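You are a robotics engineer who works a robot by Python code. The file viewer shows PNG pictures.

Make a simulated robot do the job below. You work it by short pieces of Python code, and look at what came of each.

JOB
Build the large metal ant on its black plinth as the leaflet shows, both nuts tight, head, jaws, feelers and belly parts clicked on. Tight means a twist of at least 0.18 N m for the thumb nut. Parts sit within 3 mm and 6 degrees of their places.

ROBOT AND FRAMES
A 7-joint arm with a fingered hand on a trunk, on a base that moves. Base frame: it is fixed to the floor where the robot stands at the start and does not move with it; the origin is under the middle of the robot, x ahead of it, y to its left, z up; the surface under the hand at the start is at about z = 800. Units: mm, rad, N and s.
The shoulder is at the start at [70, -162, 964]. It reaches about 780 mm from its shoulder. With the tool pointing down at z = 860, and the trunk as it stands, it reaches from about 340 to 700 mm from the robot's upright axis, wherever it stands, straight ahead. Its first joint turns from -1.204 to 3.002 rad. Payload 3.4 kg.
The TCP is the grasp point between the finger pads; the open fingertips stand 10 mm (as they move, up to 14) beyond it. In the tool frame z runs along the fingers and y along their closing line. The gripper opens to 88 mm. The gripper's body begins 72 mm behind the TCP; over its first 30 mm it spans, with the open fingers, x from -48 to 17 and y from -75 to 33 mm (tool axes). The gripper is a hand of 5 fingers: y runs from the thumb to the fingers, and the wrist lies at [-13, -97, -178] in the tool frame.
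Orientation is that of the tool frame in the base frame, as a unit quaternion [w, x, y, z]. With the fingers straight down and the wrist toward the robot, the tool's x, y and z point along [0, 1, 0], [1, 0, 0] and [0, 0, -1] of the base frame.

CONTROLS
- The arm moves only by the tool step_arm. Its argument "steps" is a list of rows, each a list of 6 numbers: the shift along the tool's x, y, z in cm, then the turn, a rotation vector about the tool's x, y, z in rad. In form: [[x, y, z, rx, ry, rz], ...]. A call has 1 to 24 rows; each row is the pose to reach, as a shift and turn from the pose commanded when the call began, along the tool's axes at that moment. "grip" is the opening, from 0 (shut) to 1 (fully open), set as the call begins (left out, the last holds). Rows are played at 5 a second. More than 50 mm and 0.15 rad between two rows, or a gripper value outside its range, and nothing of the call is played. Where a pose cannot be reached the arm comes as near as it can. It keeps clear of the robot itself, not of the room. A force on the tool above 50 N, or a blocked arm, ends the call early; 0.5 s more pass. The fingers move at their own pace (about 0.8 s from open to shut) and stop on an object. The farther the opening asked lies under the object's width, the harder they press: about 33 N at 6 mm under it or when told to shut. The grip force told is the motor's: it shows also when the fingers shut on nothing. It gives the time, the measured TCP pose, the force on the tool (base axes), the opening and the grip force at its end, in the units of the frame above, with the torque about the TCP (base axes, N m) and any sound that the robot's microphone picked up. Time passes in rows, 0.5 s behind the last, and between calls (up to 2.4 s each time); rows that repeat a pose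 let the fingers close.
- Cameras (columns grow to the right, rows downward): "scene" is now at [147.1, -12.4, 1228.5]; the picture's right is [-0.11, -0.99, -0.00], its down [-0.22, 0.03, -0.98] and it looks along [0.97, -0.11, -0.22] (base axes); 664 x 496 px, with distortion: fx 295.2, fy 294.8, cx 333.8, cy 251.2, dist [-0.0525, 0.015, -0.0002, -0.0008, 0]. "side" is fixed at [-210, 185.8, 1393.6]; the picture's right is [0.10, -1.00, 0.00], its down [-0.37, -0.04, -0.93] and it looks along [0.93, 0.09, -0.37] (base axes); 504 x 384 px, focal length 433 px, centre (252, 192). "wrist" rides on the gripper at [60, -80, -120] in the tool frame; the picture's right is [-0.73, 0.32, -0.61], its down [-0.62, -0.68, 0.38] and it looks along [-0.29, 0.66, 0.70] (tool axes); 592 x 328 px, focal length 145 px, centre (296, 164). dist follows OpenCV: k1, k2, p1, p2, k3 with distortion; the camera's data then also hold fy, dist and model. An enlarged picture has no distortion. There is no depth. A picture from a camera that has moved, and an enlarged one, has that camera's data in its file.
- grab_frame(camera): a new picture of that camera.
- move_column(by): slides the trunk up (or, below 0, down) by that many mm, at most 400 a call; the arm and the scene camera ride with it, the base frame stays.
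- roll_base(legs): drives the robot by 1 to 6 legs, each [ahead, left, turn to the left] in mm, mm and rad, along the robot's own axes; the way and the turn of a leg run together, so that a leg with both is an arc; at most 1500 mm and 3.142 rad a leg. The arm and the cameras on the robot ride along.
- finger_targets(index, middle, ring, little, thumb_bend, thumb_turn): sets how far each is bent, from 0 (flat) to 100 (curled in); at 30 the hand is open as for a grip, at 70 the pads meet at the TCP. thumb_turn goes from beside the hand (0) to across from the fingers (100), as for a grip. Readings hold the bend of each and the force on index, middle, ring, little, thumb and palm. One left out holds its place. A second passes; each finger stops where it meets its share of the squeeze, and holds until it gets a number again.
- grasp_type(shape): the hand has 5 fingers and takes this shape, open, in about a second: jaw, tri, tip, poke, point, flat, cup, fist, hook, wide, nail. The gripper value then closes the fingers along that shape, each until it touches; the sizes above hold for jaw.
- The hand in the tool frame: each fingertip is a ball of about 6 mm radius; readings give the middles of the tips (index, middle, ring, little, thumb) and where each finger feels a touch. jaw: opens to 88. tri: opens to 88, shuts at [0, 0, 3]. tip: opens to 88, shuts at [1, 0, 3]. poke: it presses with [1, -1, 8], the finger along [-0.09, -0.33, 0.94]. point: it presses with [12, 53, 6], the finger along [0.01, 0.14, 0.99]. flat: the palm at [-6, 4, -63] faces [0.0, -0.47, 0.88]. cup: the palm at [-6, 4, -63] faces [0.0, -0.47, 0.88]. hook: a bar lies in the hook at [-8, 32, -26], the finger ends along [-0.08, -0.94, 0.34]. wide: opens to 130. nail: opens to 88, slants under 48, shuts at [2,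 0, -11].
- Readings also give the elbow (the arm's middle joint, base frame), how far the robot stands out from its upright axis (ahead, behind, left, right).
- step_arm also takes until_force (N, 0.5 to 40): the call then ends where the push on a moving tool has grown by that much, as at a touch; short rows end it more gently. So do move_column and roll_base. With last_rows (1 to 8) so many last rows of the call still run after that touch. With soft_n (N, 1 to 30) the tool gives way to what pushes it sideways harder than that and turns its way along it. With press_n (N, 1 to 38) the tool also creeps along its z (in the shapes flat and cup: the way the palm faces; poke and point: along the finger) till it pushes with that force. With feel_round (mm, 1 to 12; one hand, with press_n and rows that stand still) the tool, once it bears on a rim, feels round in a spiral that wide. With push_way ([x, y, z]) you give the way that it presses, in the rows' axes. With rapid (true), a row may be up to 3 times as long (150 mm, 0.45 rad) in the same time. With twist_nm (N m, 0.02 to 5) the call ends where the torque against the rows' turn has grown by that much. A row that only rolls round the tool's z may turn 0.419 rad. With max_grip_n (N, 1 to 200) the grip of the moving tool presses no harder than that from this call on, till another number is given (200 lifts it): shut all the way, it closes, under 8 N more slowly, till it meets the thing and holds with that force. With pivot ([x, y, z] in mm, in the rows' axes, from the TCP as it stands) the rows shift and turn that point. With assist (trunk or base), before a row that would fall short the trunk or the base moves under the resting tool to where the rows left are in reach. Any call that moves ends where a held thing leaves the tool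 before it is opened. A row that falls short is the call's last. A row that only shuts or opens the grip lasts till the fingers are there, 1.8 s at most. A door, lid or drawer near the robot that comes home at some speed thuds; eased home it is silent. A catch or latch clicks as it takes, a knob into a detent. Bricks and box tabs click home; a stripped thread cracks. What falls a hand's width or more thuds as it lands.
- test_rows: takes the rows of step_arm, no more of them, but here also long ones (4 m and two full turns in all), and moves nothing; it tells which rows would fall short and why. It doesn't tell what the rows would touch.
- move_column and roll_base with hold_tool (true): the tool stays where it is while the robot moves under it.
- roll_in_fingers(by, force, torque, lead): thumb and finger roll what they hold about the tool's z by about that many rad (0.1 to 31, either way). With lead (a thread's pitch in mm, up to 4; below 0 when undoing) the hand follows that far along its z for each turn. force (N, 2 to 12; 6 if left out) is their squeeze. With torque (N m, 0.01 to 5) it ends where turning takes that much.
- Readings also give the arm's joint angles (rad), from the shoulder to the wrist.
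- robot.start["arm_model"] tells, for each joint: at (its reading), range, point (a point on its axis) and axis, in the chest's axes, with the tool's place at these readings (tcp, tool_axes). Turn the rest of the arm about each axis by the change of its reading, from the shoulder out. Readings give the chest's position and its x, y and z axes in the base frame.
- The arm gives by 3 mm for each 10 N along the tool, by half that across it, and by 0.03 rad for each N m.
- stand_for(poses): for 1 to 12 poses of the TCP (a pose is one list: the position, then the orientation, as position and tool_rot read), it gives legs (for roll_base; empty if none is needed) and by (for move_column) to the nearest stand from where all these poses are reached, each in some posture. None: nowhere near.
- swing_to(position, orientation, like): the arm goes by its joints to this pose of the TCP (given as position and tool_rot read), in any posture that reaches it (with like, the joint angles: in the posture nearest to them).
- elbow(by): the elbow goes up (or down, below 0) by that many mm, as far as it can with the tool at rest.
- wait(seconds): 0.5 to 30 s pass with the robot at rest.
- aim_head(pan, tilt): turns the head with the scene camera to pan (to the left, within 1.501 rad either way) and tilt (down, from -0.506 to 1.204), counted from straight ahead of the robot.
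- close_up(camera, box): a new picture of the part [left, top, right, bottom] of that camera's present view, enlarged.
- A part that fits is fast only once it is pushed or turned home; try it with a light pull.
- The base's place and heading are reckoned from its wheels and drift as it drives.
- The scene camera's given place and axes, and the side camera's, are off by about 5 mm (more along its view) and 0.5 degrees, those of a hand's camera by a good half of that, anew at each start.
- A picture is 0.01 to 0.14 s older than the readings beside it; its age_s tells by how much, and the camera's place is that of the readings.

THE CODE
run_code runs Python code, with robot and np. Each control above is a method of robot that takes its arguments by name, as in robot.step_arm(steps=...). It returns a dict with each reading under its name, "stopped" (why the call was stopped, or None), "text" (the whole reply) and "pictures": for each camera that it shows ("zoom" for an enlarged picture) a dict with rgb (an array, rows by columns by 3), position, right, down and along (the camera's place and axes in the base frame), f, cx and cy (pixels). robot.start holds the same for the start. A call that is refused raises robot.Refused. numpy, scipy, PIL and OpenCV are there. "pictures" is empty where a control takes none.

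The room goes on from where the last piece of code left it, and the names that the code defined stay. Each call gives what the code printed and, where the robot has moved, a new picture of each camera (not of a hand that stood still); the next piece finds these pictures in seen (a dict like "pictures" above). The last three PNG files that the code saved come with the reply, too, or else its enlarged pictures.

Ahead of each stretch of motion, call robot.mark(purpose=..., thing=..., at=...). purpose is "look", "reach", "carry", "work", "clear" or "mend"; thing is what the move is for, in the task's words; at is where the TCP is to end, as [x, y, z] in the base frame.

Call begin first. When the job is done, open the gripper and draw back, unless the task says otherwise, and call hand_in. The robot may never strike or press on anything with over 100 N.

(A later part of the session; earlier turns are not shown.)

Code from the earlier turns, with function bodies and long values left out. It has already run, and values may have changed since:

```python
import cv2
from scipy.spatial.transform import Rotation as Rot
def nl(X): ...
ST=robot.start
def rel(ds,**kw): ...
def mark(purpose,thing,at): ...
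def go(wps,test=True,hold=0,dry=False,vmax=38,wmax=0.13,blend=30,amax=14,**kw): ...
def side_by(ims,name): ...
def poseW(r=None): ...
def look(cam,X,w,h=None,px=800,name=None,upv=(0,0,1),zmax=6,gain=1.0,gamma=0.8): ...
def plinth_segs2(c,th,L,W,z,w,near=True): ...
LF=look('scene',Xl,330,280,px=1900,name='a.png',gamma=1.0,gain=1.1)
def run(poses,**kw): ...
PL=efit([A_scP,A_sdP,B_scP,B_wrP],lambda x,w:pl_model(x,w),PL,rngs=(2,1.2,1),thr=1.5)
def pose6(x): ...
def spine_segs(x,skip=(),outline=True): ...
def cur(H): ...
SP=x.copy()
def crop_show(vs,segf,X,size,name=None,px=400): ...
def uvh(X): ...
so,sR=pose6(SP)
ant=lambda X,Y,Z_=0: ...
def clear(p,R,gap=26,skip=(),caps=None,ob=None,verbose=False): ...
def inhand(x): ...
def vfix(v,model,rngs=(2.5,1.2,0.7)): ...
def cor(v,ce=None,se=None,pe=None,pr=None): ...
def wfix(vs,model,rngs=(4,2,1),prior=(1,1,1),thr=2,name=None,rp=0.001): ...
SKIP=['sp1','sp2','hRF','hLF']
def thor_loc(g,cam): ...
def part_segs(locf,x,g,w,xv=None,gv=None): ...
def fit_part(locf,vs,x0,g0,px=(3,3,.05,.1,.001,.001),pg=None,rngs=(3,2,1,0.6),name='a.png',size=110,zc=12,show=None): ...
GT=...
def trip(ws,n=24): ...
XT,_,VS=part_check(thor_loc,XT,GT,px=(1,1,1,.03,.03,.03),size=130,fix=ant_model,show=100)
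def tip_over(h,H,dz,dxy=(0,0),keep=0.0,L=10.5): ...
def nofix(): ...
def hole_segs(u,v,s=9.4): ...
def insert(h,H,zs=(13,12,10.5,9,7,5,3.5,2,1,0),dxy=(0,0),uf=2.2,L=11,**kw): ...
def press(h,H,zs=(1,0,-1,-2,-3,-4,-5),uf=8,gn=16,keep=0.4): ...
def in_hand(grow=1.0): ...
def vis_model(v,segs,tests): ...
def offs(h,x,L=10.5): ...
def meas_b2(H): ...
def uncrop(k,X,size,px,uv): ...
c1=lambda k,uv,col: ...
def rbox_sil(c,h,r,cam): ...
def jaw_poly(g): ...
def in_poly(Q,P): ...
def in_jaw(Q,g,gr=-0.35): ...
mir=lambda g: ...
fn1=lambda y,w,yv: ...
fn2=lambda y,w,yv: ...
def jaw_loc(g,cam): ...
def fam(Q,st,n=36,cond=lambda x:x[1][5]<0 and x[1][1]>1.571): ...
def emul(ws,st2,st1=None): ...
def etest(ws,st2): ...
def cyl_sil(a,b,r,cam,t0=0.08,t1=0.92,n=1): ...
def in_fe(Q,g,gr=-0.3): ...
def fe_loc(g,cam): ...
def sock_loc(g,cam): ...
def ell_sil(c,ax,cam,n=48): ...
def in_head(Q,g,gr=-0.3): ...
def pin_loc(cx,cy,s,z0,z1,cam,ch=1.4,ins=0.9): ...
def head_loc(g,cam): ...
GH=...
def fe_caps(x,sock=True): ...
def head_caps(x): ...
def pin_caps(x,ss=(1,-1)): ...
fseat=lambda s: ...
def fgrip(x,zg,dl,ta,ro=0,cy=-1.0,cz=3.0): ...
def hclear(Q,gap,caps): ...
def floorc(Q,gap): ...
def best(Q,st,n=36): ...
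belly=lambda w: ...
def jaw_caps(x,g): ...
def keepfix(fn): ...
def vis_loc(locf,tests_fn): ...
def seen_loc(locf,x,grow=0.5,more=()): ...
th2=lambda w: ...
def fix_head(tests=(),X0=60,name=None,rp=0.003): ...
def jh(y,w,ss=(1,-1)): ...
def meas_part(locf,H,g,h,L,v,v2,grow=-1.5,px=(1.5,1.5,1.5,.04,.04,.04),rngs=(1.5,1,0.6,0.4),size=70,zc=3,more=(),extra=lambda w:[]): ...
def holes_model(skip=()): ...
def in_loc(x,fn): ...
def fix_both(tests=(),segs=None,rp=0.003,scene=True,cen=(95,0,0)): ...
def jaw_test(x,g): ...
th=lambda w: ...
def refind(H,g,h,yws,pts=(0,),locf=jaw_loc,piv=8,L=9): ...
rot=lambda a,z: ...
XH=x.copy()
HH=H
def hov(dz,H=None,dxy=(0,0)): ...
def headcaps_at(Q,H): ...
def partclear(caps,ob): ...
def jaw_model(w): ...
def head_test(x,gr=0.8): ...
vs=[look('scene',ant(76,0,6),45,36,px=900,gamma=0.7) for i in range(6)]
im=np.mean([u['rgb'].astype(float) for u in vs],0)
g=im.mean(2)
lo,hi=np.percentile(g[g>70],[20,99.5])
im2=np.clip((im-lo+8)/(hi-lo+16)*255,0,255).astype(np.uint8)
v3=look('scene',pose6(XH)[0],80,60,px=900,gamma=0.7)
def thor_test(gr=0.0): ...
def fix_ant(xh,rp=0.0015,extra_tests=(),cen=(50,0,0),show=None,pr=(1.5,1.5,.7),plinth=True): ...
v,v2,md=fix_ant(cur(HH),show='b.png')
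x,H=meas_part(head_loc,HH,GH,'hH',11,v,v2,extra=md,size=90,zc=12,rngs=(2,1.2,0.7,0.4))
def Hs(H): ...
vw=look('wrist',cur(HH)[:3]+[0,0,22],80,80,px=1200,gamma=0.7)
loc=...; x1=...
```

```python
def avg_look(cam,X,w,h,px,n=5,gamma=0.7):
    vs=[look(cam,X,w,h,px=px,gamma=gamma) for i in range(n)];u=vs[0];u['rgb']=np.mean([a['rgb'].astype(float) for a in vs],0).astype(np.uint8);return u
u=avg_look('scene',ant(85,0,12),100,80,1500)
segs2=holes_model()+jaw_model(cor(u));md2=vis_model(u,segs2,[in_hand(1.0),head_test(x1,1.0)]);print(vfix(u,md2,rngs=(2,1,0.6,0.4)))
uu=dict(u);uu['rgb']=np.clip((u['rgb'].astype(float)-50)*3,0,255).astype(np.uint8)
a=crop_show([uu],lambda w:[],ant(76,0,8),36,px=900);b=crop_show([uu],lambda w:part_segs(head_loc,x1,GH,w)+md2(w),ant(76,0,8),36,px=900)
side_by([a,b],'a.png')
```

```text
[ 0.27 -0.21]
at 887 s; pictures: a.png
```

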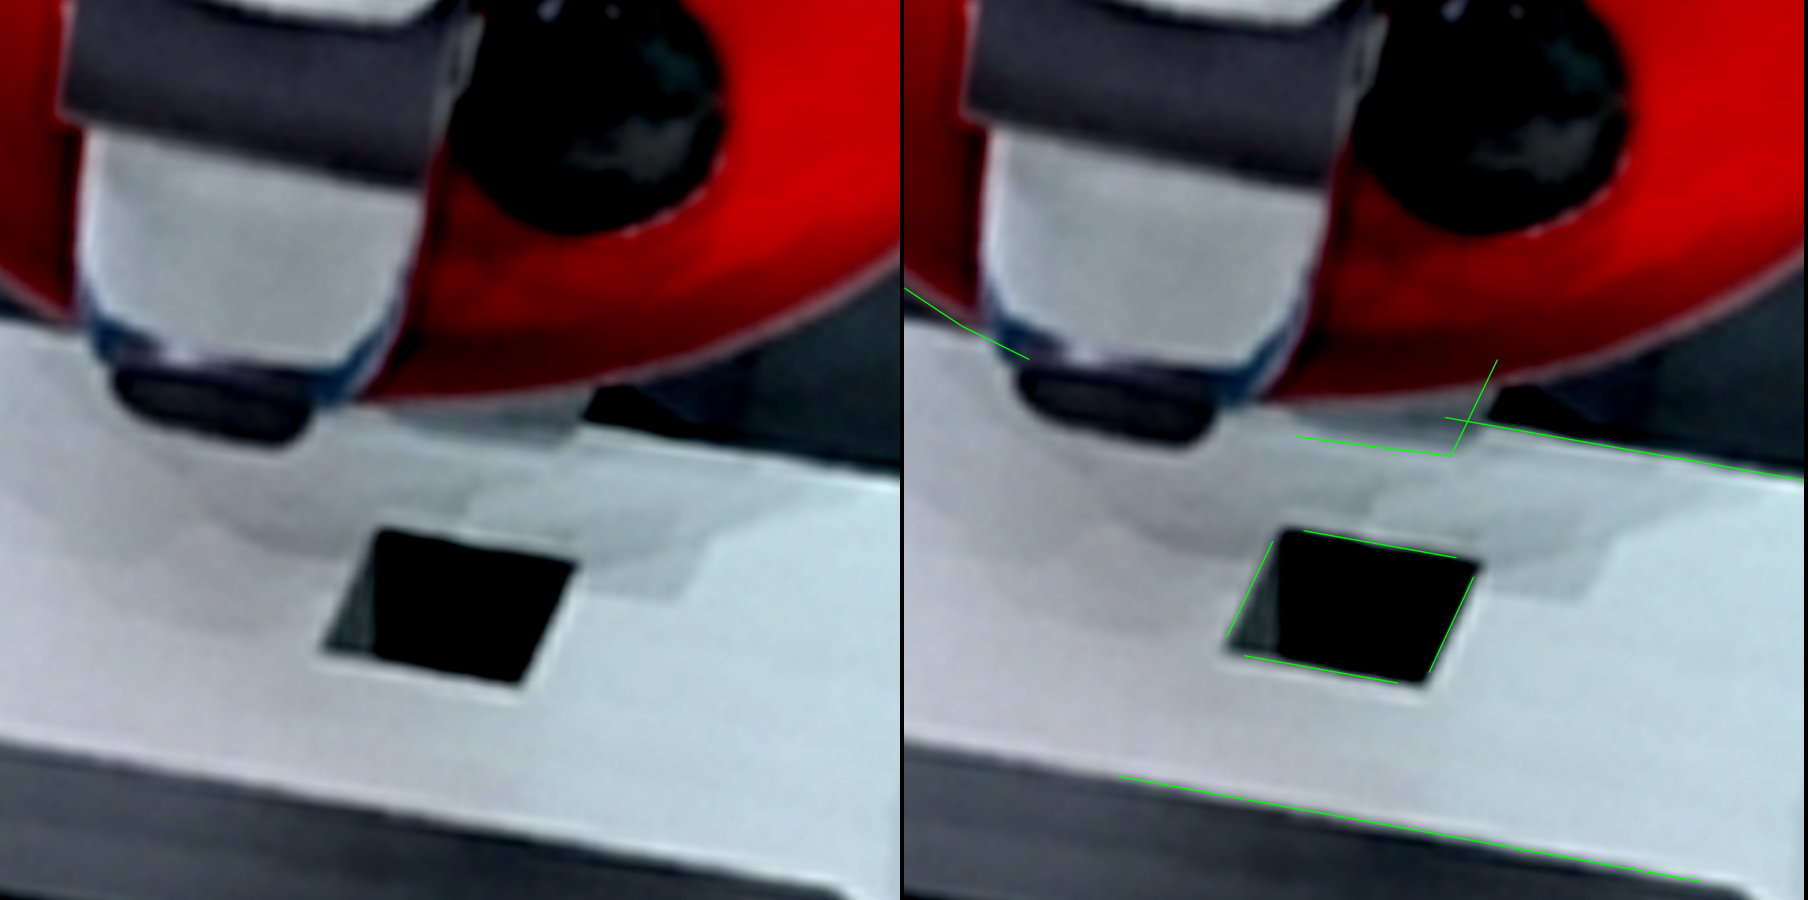

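```python
x2=x1.copy();x2[:3]+=sR@[0.35,0.15,0.3];H=inhand(x2)
Q=tip_over('hH',H,13.6,L=11);Qs=tip_over('hH',H,0,L=11)
print(clear(*Qs,gap=48,verbose=True),clear(*Qs,gap=62,verbose=True),trip([Q,Qs]))
mark('carry','head',Qs[0])
r=go([Q],vmax=6,wmax=0.04,amax=4,blend=0.5,until_force=2.5)
def meas_head(H,show='a.png'):
    x0=cur(H);v,v2,md=fix_ant(x0)
    vw=look('wrist',x0[:3]+[0,0,22],80,80,px=1200,gamma=0.7);loc=seen_loc(head_loc,x0,-4.0)
    x1,_=fit_part(loc,[vw],x0,GH,px=(1.5,1.5,1.5,.06,.06,.06),rngs=(2,1.2,0.7,0.4),name=None);offs('hH',x1,11);print(Hs(inhand(x1)))
    u=avg_look('scene',ant(85,0,12),100,80,1500)
    md2=vis_model(u,holes_model()+jaw_model(cor(u)),[in_hand(1.0),head_test(x1,1.0)]);print(vfix(u,md2,rngs=(2,1,0.6,0.4)))
    uu=dict(u);uu['rgb']=np.clip((u['rgb'].astype(float)-40)*2.6,0,255).astype(np.uint8)
    a=crop_show([uu],lambda w:[],ant(76,0,5),30,px=620);b=crop_show([uu],lambda w:part_segs(head_loc,x1,GH,w)+md2(w),ant(76,0,5),30,px=620)
    c=crop_show([vw],lambda w:part_segs(loc,x1,GH,w)+md(v),x1[:3]+[0,0,18],80,px=620)
    side_by([a,b,c],show);return x1,inhand(x1)
x1,H1=meas_head(H)
```

```text
[(7.5, 'R2'), (11.2, 'spine'), (13.5, 'R1')] [(6.1, 'R2'), (11.7, 'R1'), (16.9, 'spine')] every row is in reach
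stopped: no | time_s=888.2 force=[-0.5, 0.7, -1.1] gripper_width=35.8 finger forces=[3.2, 3.6, 0.1, 0.1, 6.6, 0.1] joint angles=[-0.83, 2.13, 0.36, 1.64, 1.14, -0.76, 1.9] elbow [ 681.   84. 1174.]
   > touch: [[7.5, 20.1, 3.6], [-7.3, 19.3, 1.7], -, -, [-0.4, -22.0, 4.2]]
   at [811.43 553.96 878.63] off [ 0.92 -0.55  1.77] deg [ 0.44 -0.74  0.17]
efit n 532 median 0.04 inliers 0.96 | hand pose fix [-0.1   1.45 -0.45] [-0.04  0.38 -0.09] (was [ 0.35  0.77 -0.37] )
scene fix [ 0.37 -0.39]
efit n 174 median 0.06 inliers 1.00 | pose [809.4  555.09 862.19] [-87.06   0.45   0.1 ] shape 
off seat [-0.57  0.31 15.06] peg tip [-0.66  0.33  4.07] deg about x,y,z [0.1 0.5 0.1]
([-3.97, -1.26, 15.91], [0.49, -3.79, -0.15])
[ 0.25 -0.17]
at 888 s; pictures: scene, wrist, side, a.png
```

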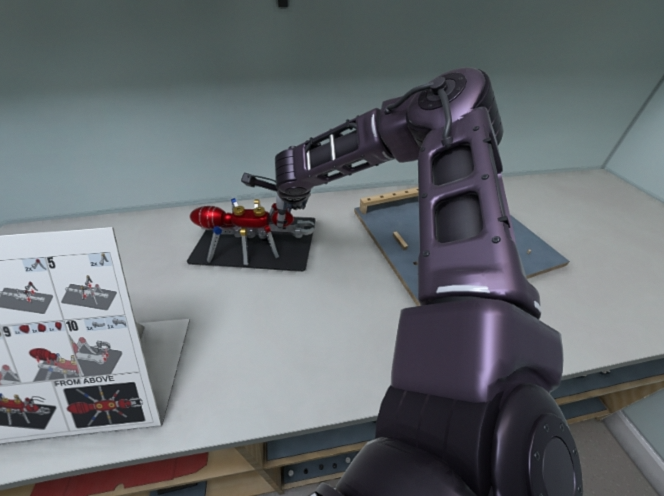

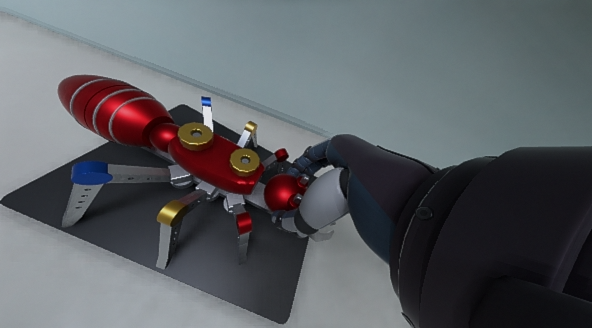

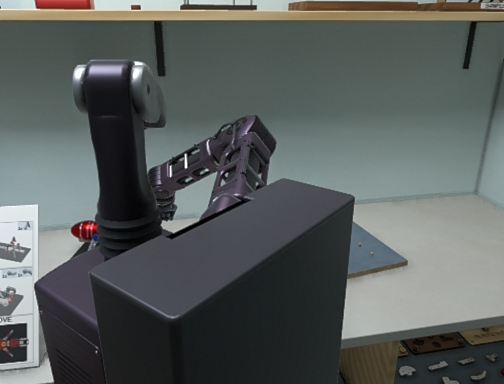

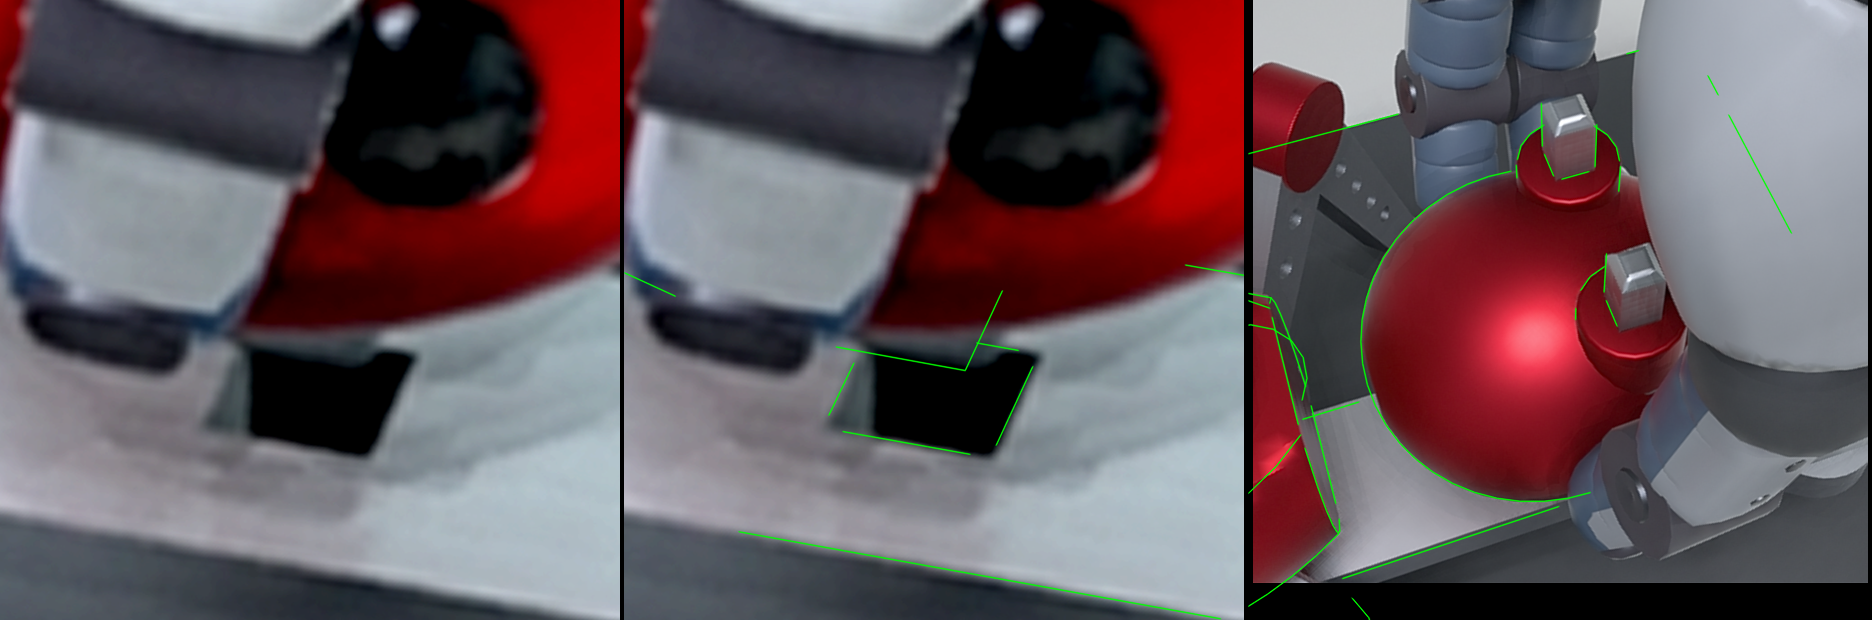

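```python
x2=x1.copy();x2[:3]+=sR@[0.8,0.1,0.15];H=inhand(x2)
mark('carry','head',tip_over('hH',H,0,L=11)[0])
r=insert('hH',H,zs=(14,12.5,11,9.5,8,6,4,2.5,1,0),uf=2.5,L=11)
x1,H1=meas_head(H1)
```

```text
stopped: stopped in row 7: the force on the tool  | time_s=890.0 force=[0.7, -0.3, -0.5] gripper_width=33.4 finger forces=[3.2, 3.6, 0.0, 0.0, 6.6, 0.1] joint angles=[-0.85, 2.14, 0.36, 1.64, 1.13, -0.76, 1.91] elbow [ 683.   86. 1170.]
   > touch: [[7.0, 20.9, 4.1], [-6.5, 18.4, 2.8], -, -, [0.6, -20.6, 3.1]]
   at [809.37 553.04 873.05] off [-1.2  -1.91  9.72] deg [-0.   -0.41  0.12]
efit n 455 median 0.07 inliers 0.99 | hand pose fix [ 1.46  1.56 -0.18] [-0.25  0.27 -0.17] (was [ 0.66  0.42 -0.05] )
scene fix [ 0.11 -0.31]
efit n 177 median 0.06 inliers 1.00 | pose [809.25 555.18 855.5 ] [-87.04   0.26   2.  ] shape 
off seat [-0.67  0.17  8.38] peg tip [-0.72  0.55 -2.61] deg about x,y,z [2.  0.3 0.1]
([-3.58, -0.56, 17.09], [2.35, -3.26, 0.11])
[ 0.19 -0.18]
at 890 s; pictures: scene, wrist, side, a.png
```

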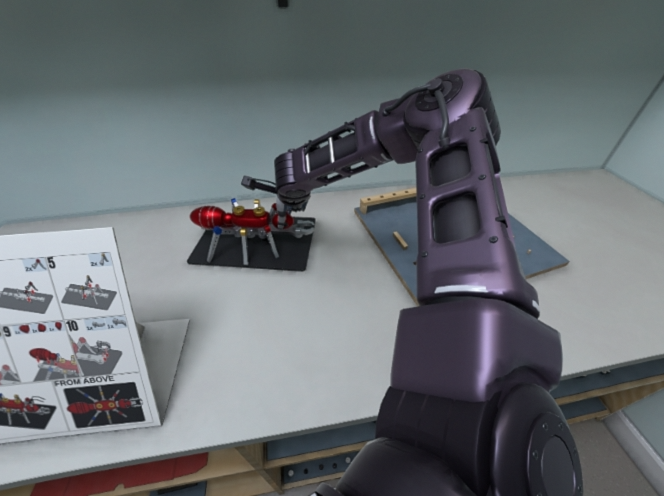

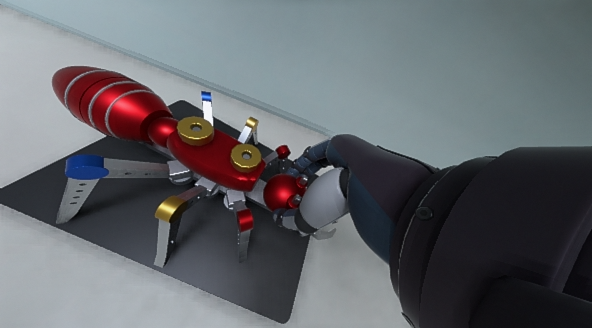

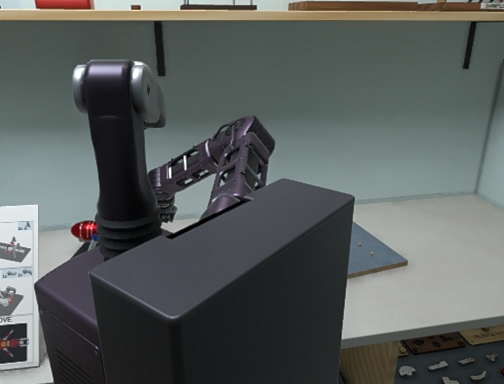

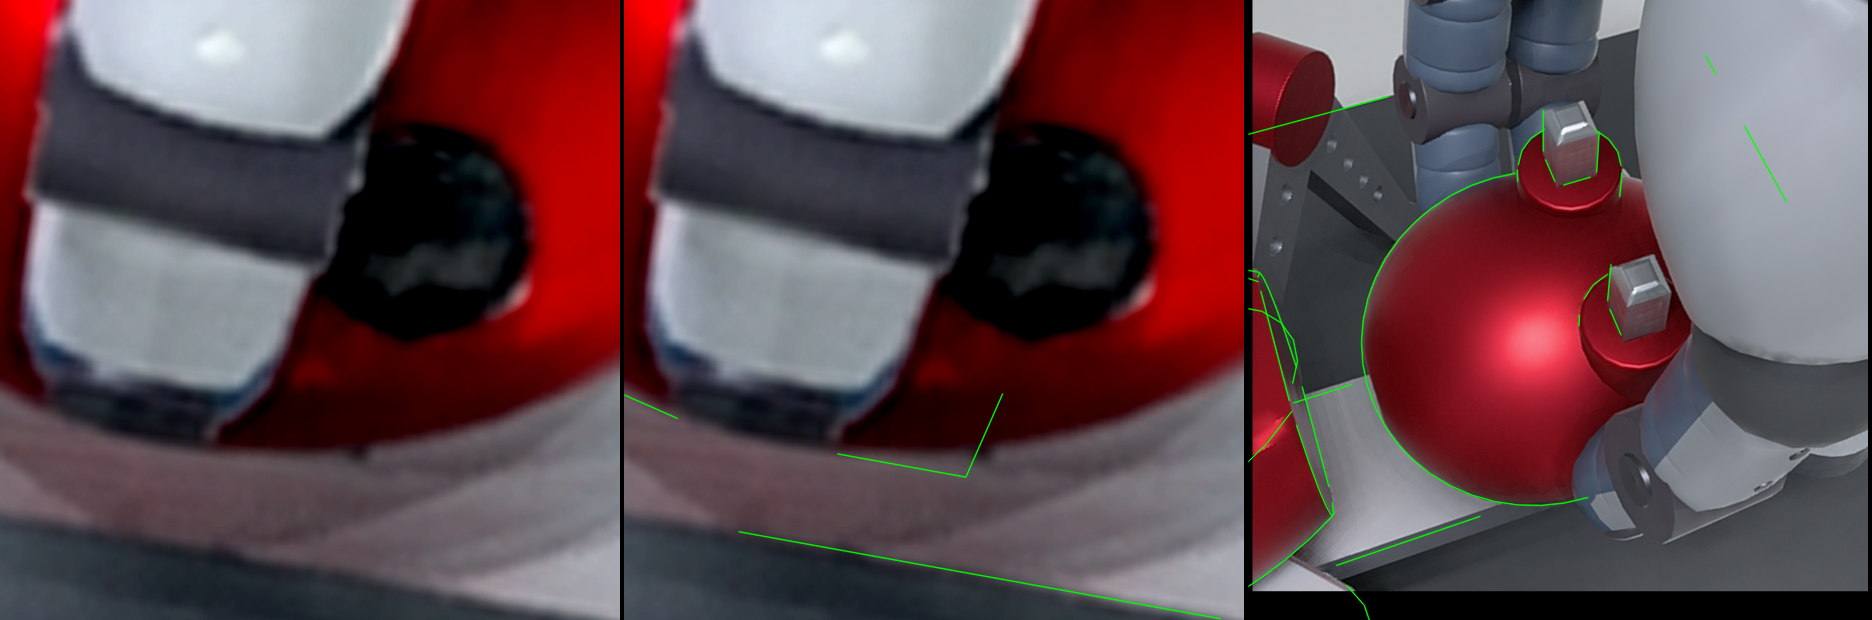

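```python
x2=x1.copy();x2[:3]+=sR@[0.7,-0.3,0.1];H=inhand(x2)
r=run([tip_over('hH',H,z,keep=k,L=6) for z,k in ((7.5,.7),(6,.4),(4.5,.2),(3,.2),(1.8,.2),(0.8,.2),(0,.2),(-0.8,.2))],until_force=3.0)
x1,H1=meas_head(H1)
```

```text
stopped: stopped in row 7: the force on the tool  | time_s=892.0 force=[1.6, 0.4, -0.6] gripper_width=33.3 finger forces=[3.5, 3.6, 0.1, 0.0, 6.2, 0.1] joint angles=[-0.87, 2.14, 0.37, 1.61, 1.19, -0.73, 1.86] elbow [ 685.   89. 1168.]
   > touch: [[7.0, 19.1, 3.7], [-7.1, 18.3, 2.8], -, -, [1.2, -21.4, 2.7]]
   at [810.7  553.39 866.19] off [-0.01 -0.93  2.59] deg [ 0.38 -0.07  0.36]
efit n 465 median 0.07 inliers 0.98 | hand pose fix [0.03 1.63 0.29] [-0.23  0.37 -0.35] (was [ 0.1   0.83 -0.21] )
scene fix [ 0.25 -0.42]
efit n 172 median 0.07 inliers 1.00 | pose [809.4  555.24 849.33] [-87.8   -0.75   0.42] shape 
off seat [-0.73  0.32  2.2 ] peg tip [-0.58  0.4  -8.8 ] deg about x,y,z [ 0.4 -0.8 -0.6]
([-3.46, -0.31, 17.09], [2.66, -4.2, -0.56])
[0.15 0.36]
at 892 s; pictures: scene, wrist, side, a.png
```

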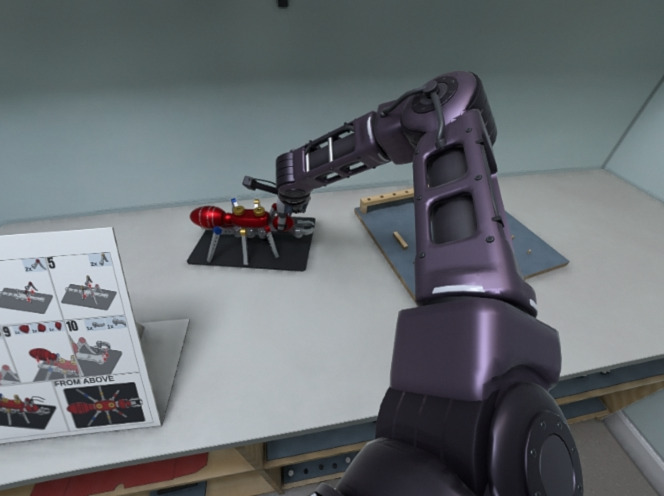

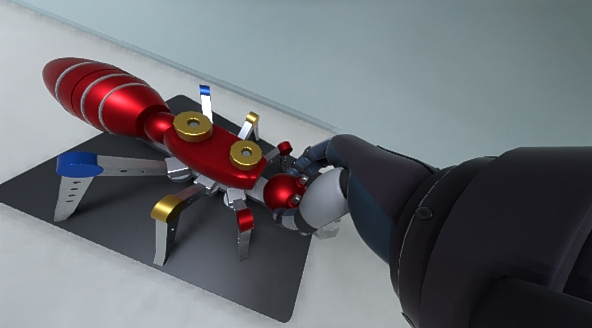

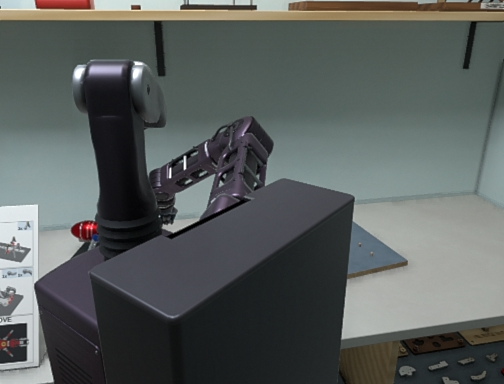

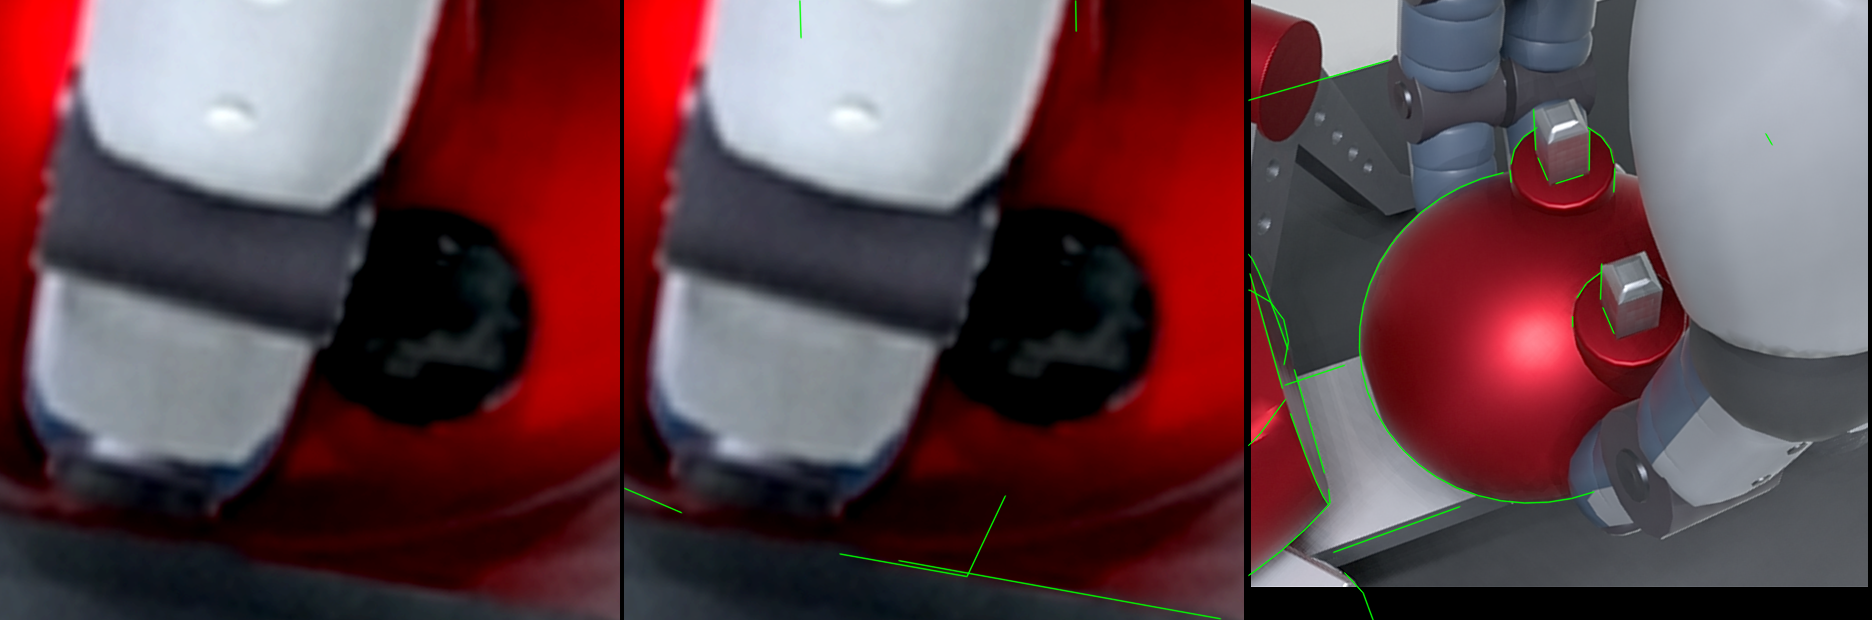

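```python
x2=x1.copy();x2[:3]+=sR@[0.7,-0.3,0.0];H=inhand(x2)
mark('work','head',tip_over('hH',H,0,L=6)[0])
r=press('hH',H,zs=(2,1.2,0.4,-0.4,-1.2,-2,-3,-4),uf=8,gn=14,keep=0.4)
print(ST['fingertips'])
x1,H1=meas_head(H1)
```

```text
stopped: no | time_s=893.9 force=[2.1, -2.4, 5.7] gripper_width=30.5 finger forces=[8.8, 7.4, 0.0, 0.0, 14.2, 0.0] joint angles=[-0.88, 2.14, 0.37, 1.6, 1.19, -0.72, 1.86] elbow [ 687.   87. 1164.]
   > touch: [[7.8, 20.2, 3.2], [-6.9, 19.4, 2.2], -, -, [0.7, -20.3, 2.6]]
   > heard: snap
   at [811.38 553.4  863.89] off [ 0.72 -0.67  3.42] deg [ 0.14 -0.35  0.18]
[[8.0, 21.6, 3.6], [-7.1, 21.8, 3.6], [-21.3, -3.7, -54.8], [-29.9, -5.6, -58.8], [0.2, -23.4, 1.5]]
efit n 508 median 0.06 inliers 0.98 | hand pose fix [ 0.45 -0.49  0.46] [-0.04  0.31  0.  ] (was [ 0.77 -0.99  0.29] )
scene fix [ 0.43 -0.16]
efit n 181 median 0.07 inliers 1.00 | pose [809.59 555.47 846.96] [-87.7    0.72  -0.52] shape 
off seat [-0.94  0.52 -0.17] peg tip [ -1.08   0.42 -11.16] deg about x,y,z [-0.5  0.7 -0.5]
([-3.02, -0.47, 16.97], [1.95, -3.26, -1.02])
[0.41 0.37]
at 894 s; pictures: scene, wrist, side, a.png
```

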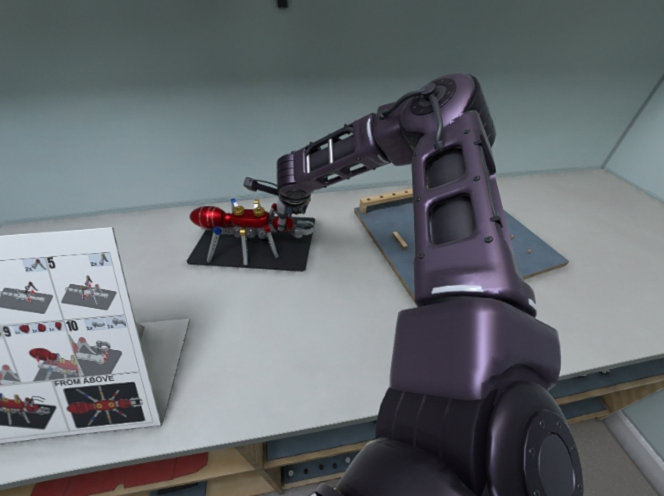

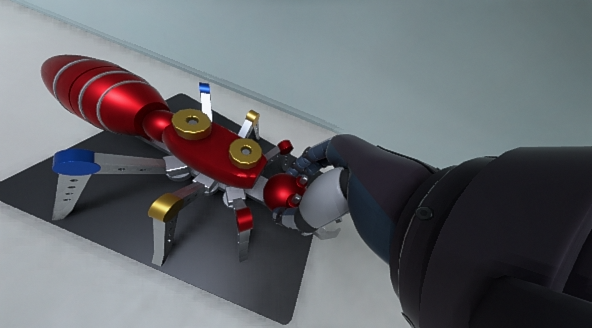

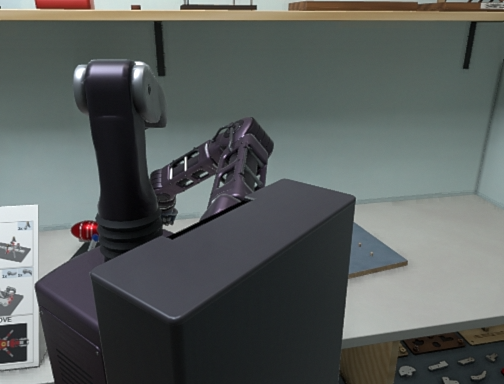

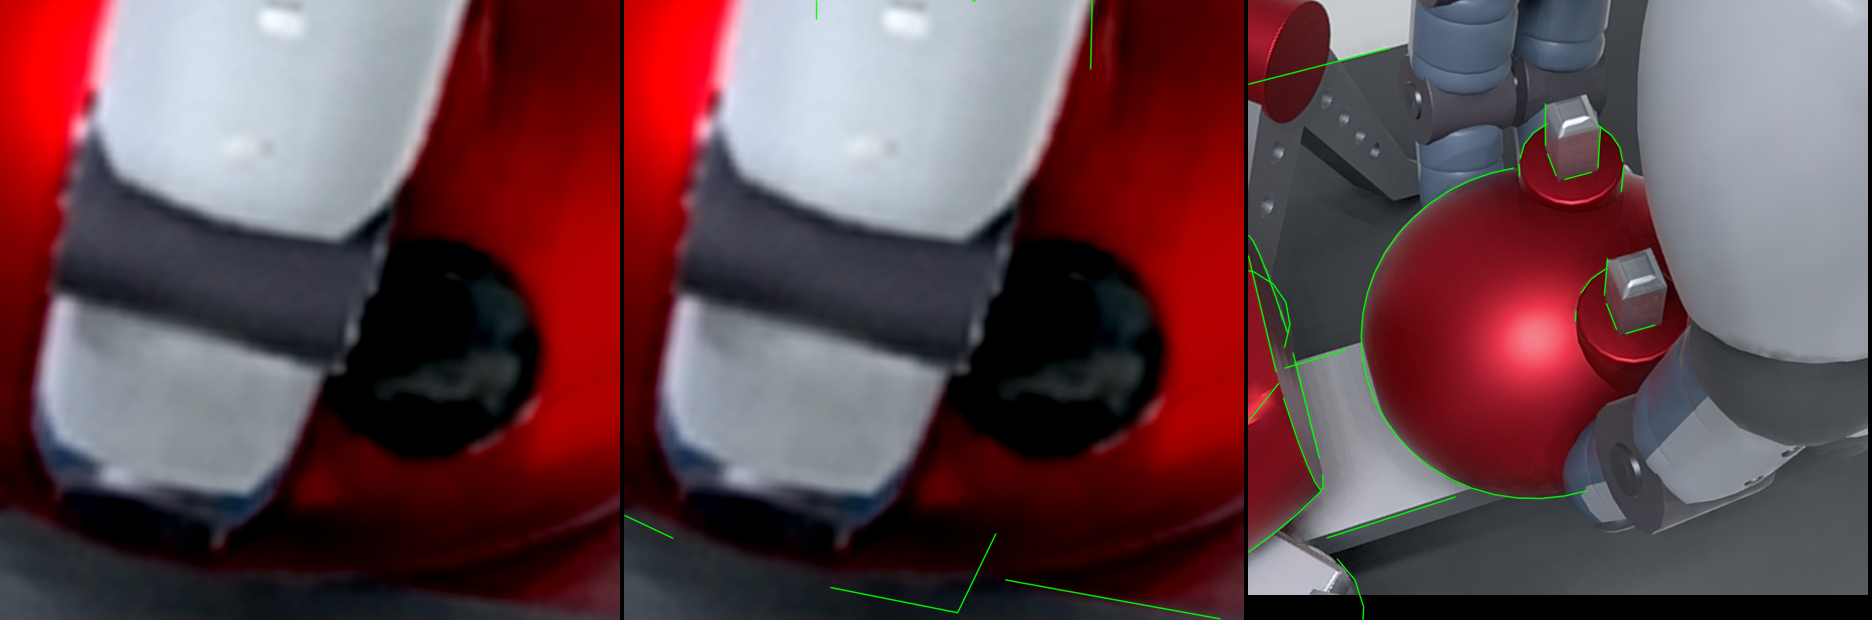

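```python
XHs_meas=x1.copy()
mark('work','head',poseW()[0]+[0,0,2])
r=rel([[0,0,z] for z in (1,2,2.8,3.4,3.8,3.8,3.8)],until_force=9.5)
print(ST['fingertips'])
x1,H1=meas_head(H1)
```

```text
stopped: no | time_s=895.5 force=[2.9, -0.6, 1.4] gripper_width=30.3 finger forces=[7.9, 7.9, 0.0, 0.0, 12.8, 0.1] joint angles=[-0.88, 2.14, 0.37, 1.6, 1.19, -0.72, 1.86] elbow [ 685.   90. 1170.]
   > mean force: [2.43, -0.73, 0.67]
   > touch: [[7.8, 19.3, 3.7], [-7.1, 19.1, 2.4], -, -, [1.4, -20.9, 3.2]]
   at [810.3  553.35 863.81]
[[8.4, 21.9, 4.2], [-7.1, 21.8, 3.6], [-21.3, -3.7, -54.8], [-29.9, -5.6, -58.8], [-0.2, -22.9, 1.9]]
efit n 434 median 0.06 inliers 0.99 | hand pose fix [ 0.77 -0.48  0.16] [-0.2   0.35 -0.27] (was [-0.11 -1.   -0.29] )
scene fix [ 0.64 -0.34]
efit n 167 median 0.07 inliers 1.00 | pose [809.77 555.4  846.68] [-87.89   0.49  -0.55] shape 
off seat [-0.87  0.7  -0.45] peg tip [ -0.96   0.59 -11.44] deg about x,y,z [-0.6  0.5 -0.7]
([-3.14, -0.37, 17.41], [1.97, -3.17, -0.88])
[0.55 0.41]
at 895 s; pictures: scene, wrist, side, a.png
```

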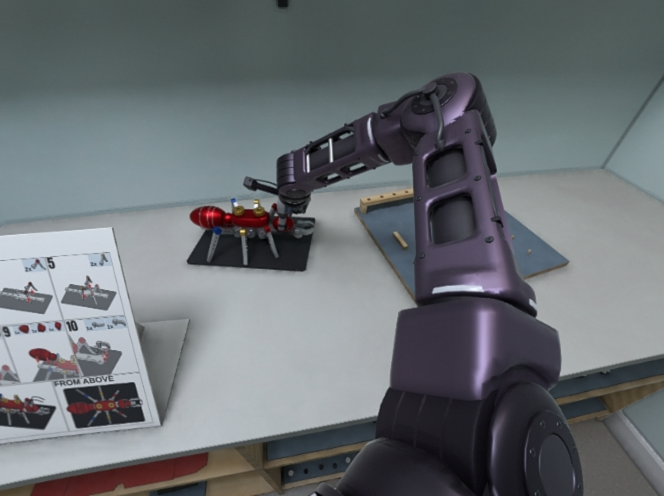

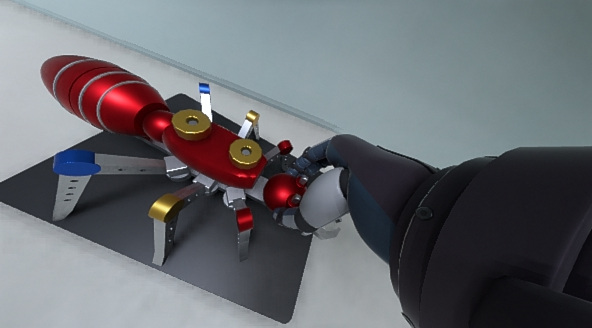

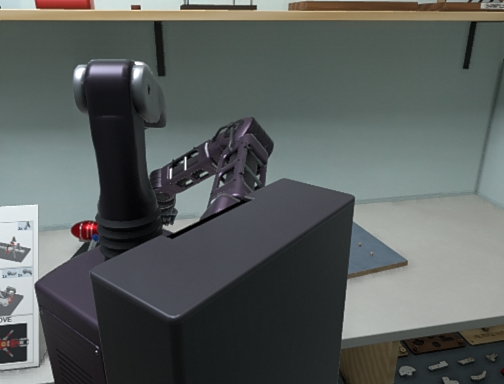

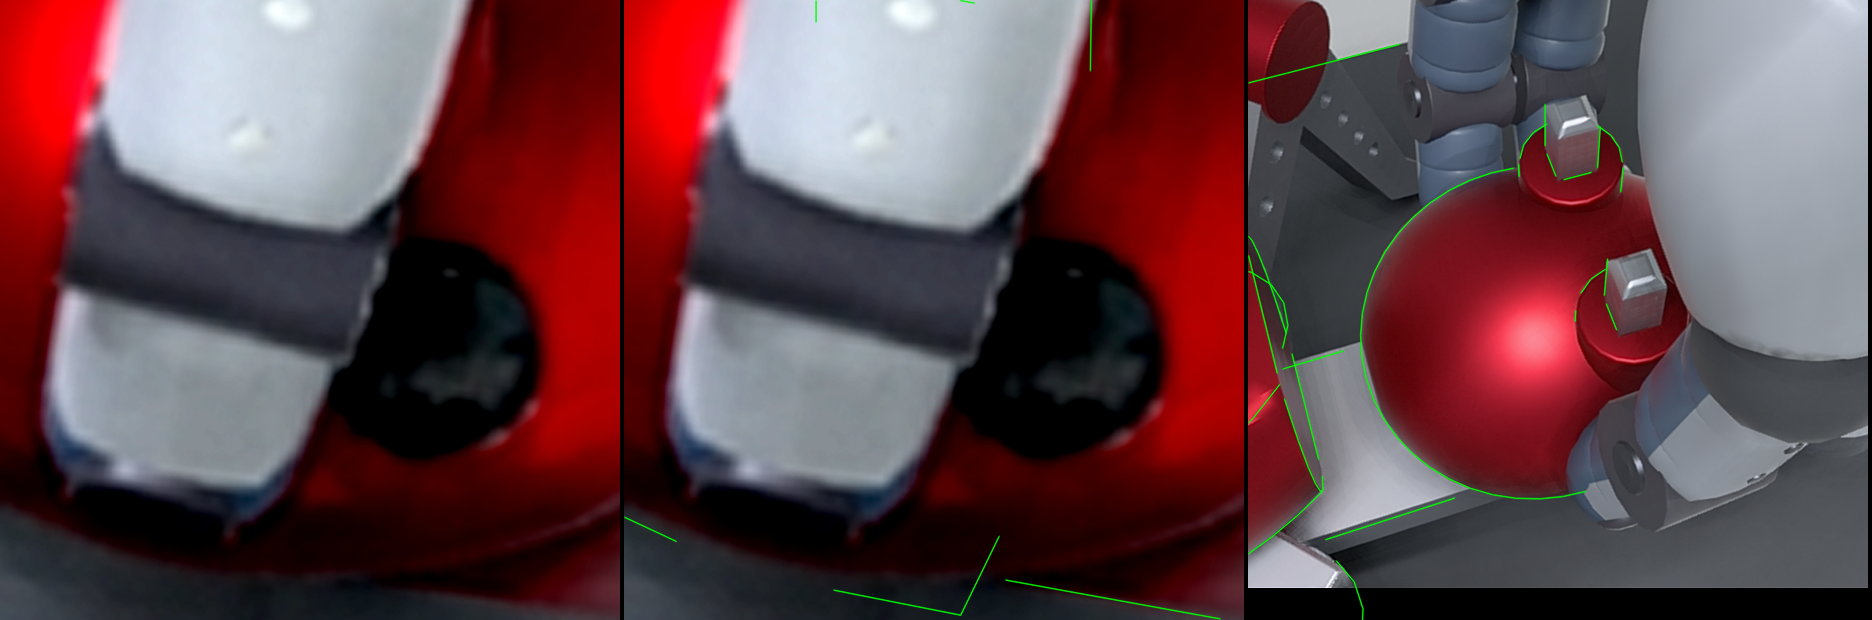

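```python
r=rel([[0,0,z] for z in (0.9,1.6,2.2,2.6,2.6,2.6)],until_force=4.4)
print(ST['fingertips'])
x1,H1=meas_head(H1)
```

```text
stopped: stopped in row 6: the force on the tool  | time_s=897.2 force=[2.6, -0.7, -3.5] gripper_width=30.0 finger forces=[7.2, 8.0, 0.0, 0.1, 12.0, 0.0] joint angles=[-0.87, 2.14, 0.37, 1.61, 1.19, -0.73, 1.86] elbow [ 686.   87. 1169.]
   > mean force: [2.22, -0.83, -4.28]
   > touch: [[7.5, 20.0, 4.7], [-7.2, 20.1, 3.1], -, -, [-0.1, -21.6, 3.2]]
   at [810.96 553.18 865.31]
[[8.4, 21.9, 4.2], [-7.4, 21.7, 3.0], [-21.3, -3.7, -54.8], [-29.9, -5.6, -58.8], [-0.2, -22.9, 1.9]]
efit n 521 median 0.06 inliers 0.98 | hand pose fix [ 0.1   0.66 -1.27] [-0.05  0.33 -0.07] (was [ 0.44 -0.09 -1.19] )
scene fix [ 0.49 -0.15]
efit n 169 median 0.07 inliers 1.00 | pose [809.39 555.45 847.02] [-87.78   0.74  -0.54] shape 
off seat [-0.94  0.32 -0.11] peg tip [ -1.08   0.22 -11.11] deg about x,y,z [-0.5  0.7 -0.6]
([-3.34, -0.13, 18.01], [2.05, -3.11, -0.93])
[0.49 0.6 ]
at 897 s; pictures: scene, wrist, side, a.png
```

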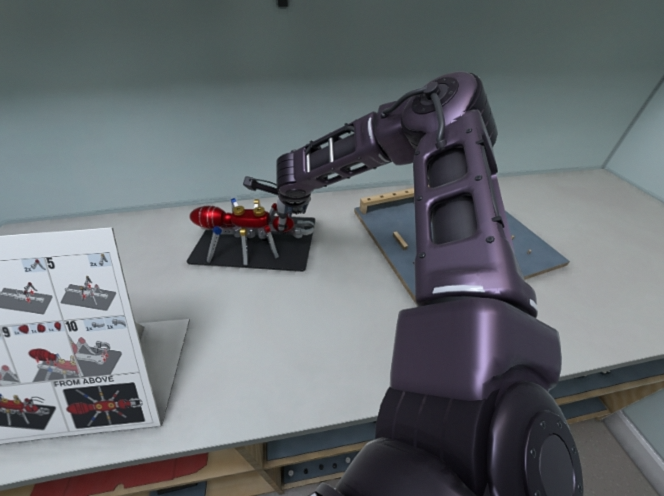

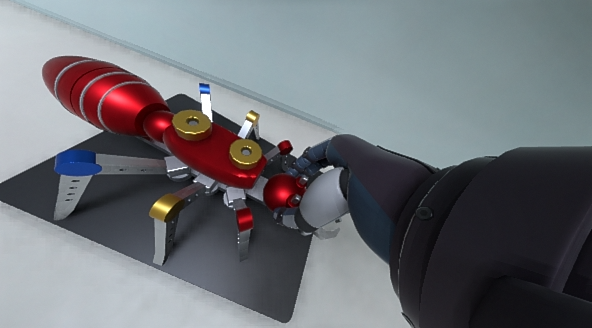

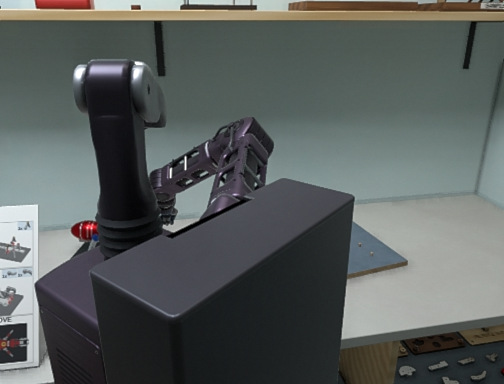

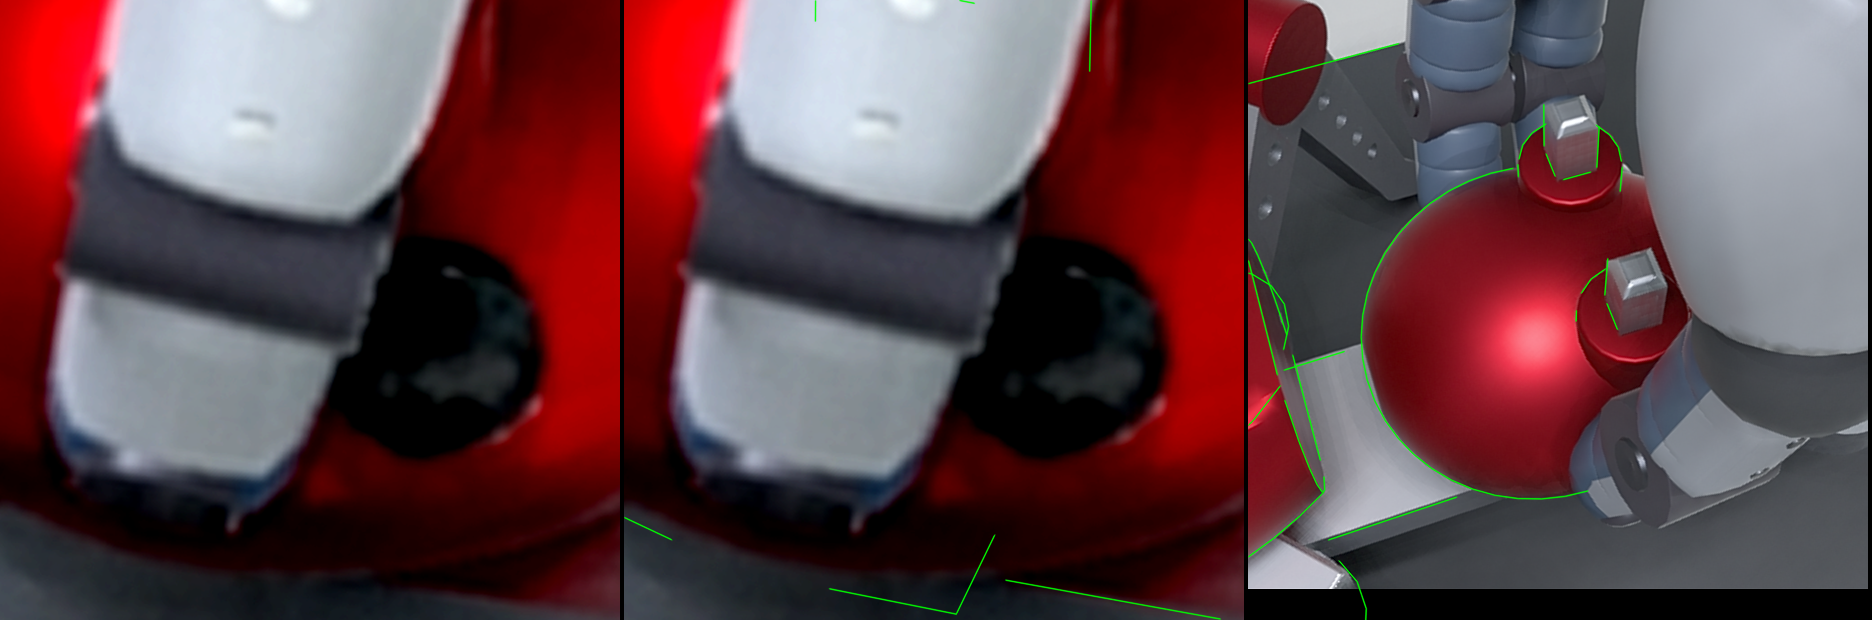

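```python
XHs_meas=(XHs_meas+x1)/2
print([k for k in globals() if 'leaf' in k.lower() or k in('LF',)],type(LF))
import os;print([f for f in os.listdir('.') if f.endswith('.png')])
a=robot.close_up(camera='scene',box=[50,370,160,440])['pictures']['zoom']['rgb']
b=robot.close_up(camera='scene',box=[0,310,140,440])['pictures']['zoom']['rgb']
print(a.shape,b.shape)
side_by([cv2.resize(a,None,fx=1.4,fy=1.4,interpolation=cv2.INTER_CUBIC),cv2.resize(b,None,fx=1.4,fy=1.4,interpolation=cv2.INTER_CUBIC)],'a.png')
```

```text
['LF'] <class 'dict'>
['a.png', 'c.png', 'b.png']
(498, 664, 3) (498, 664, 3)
at 897 s; pictures: a.png
```

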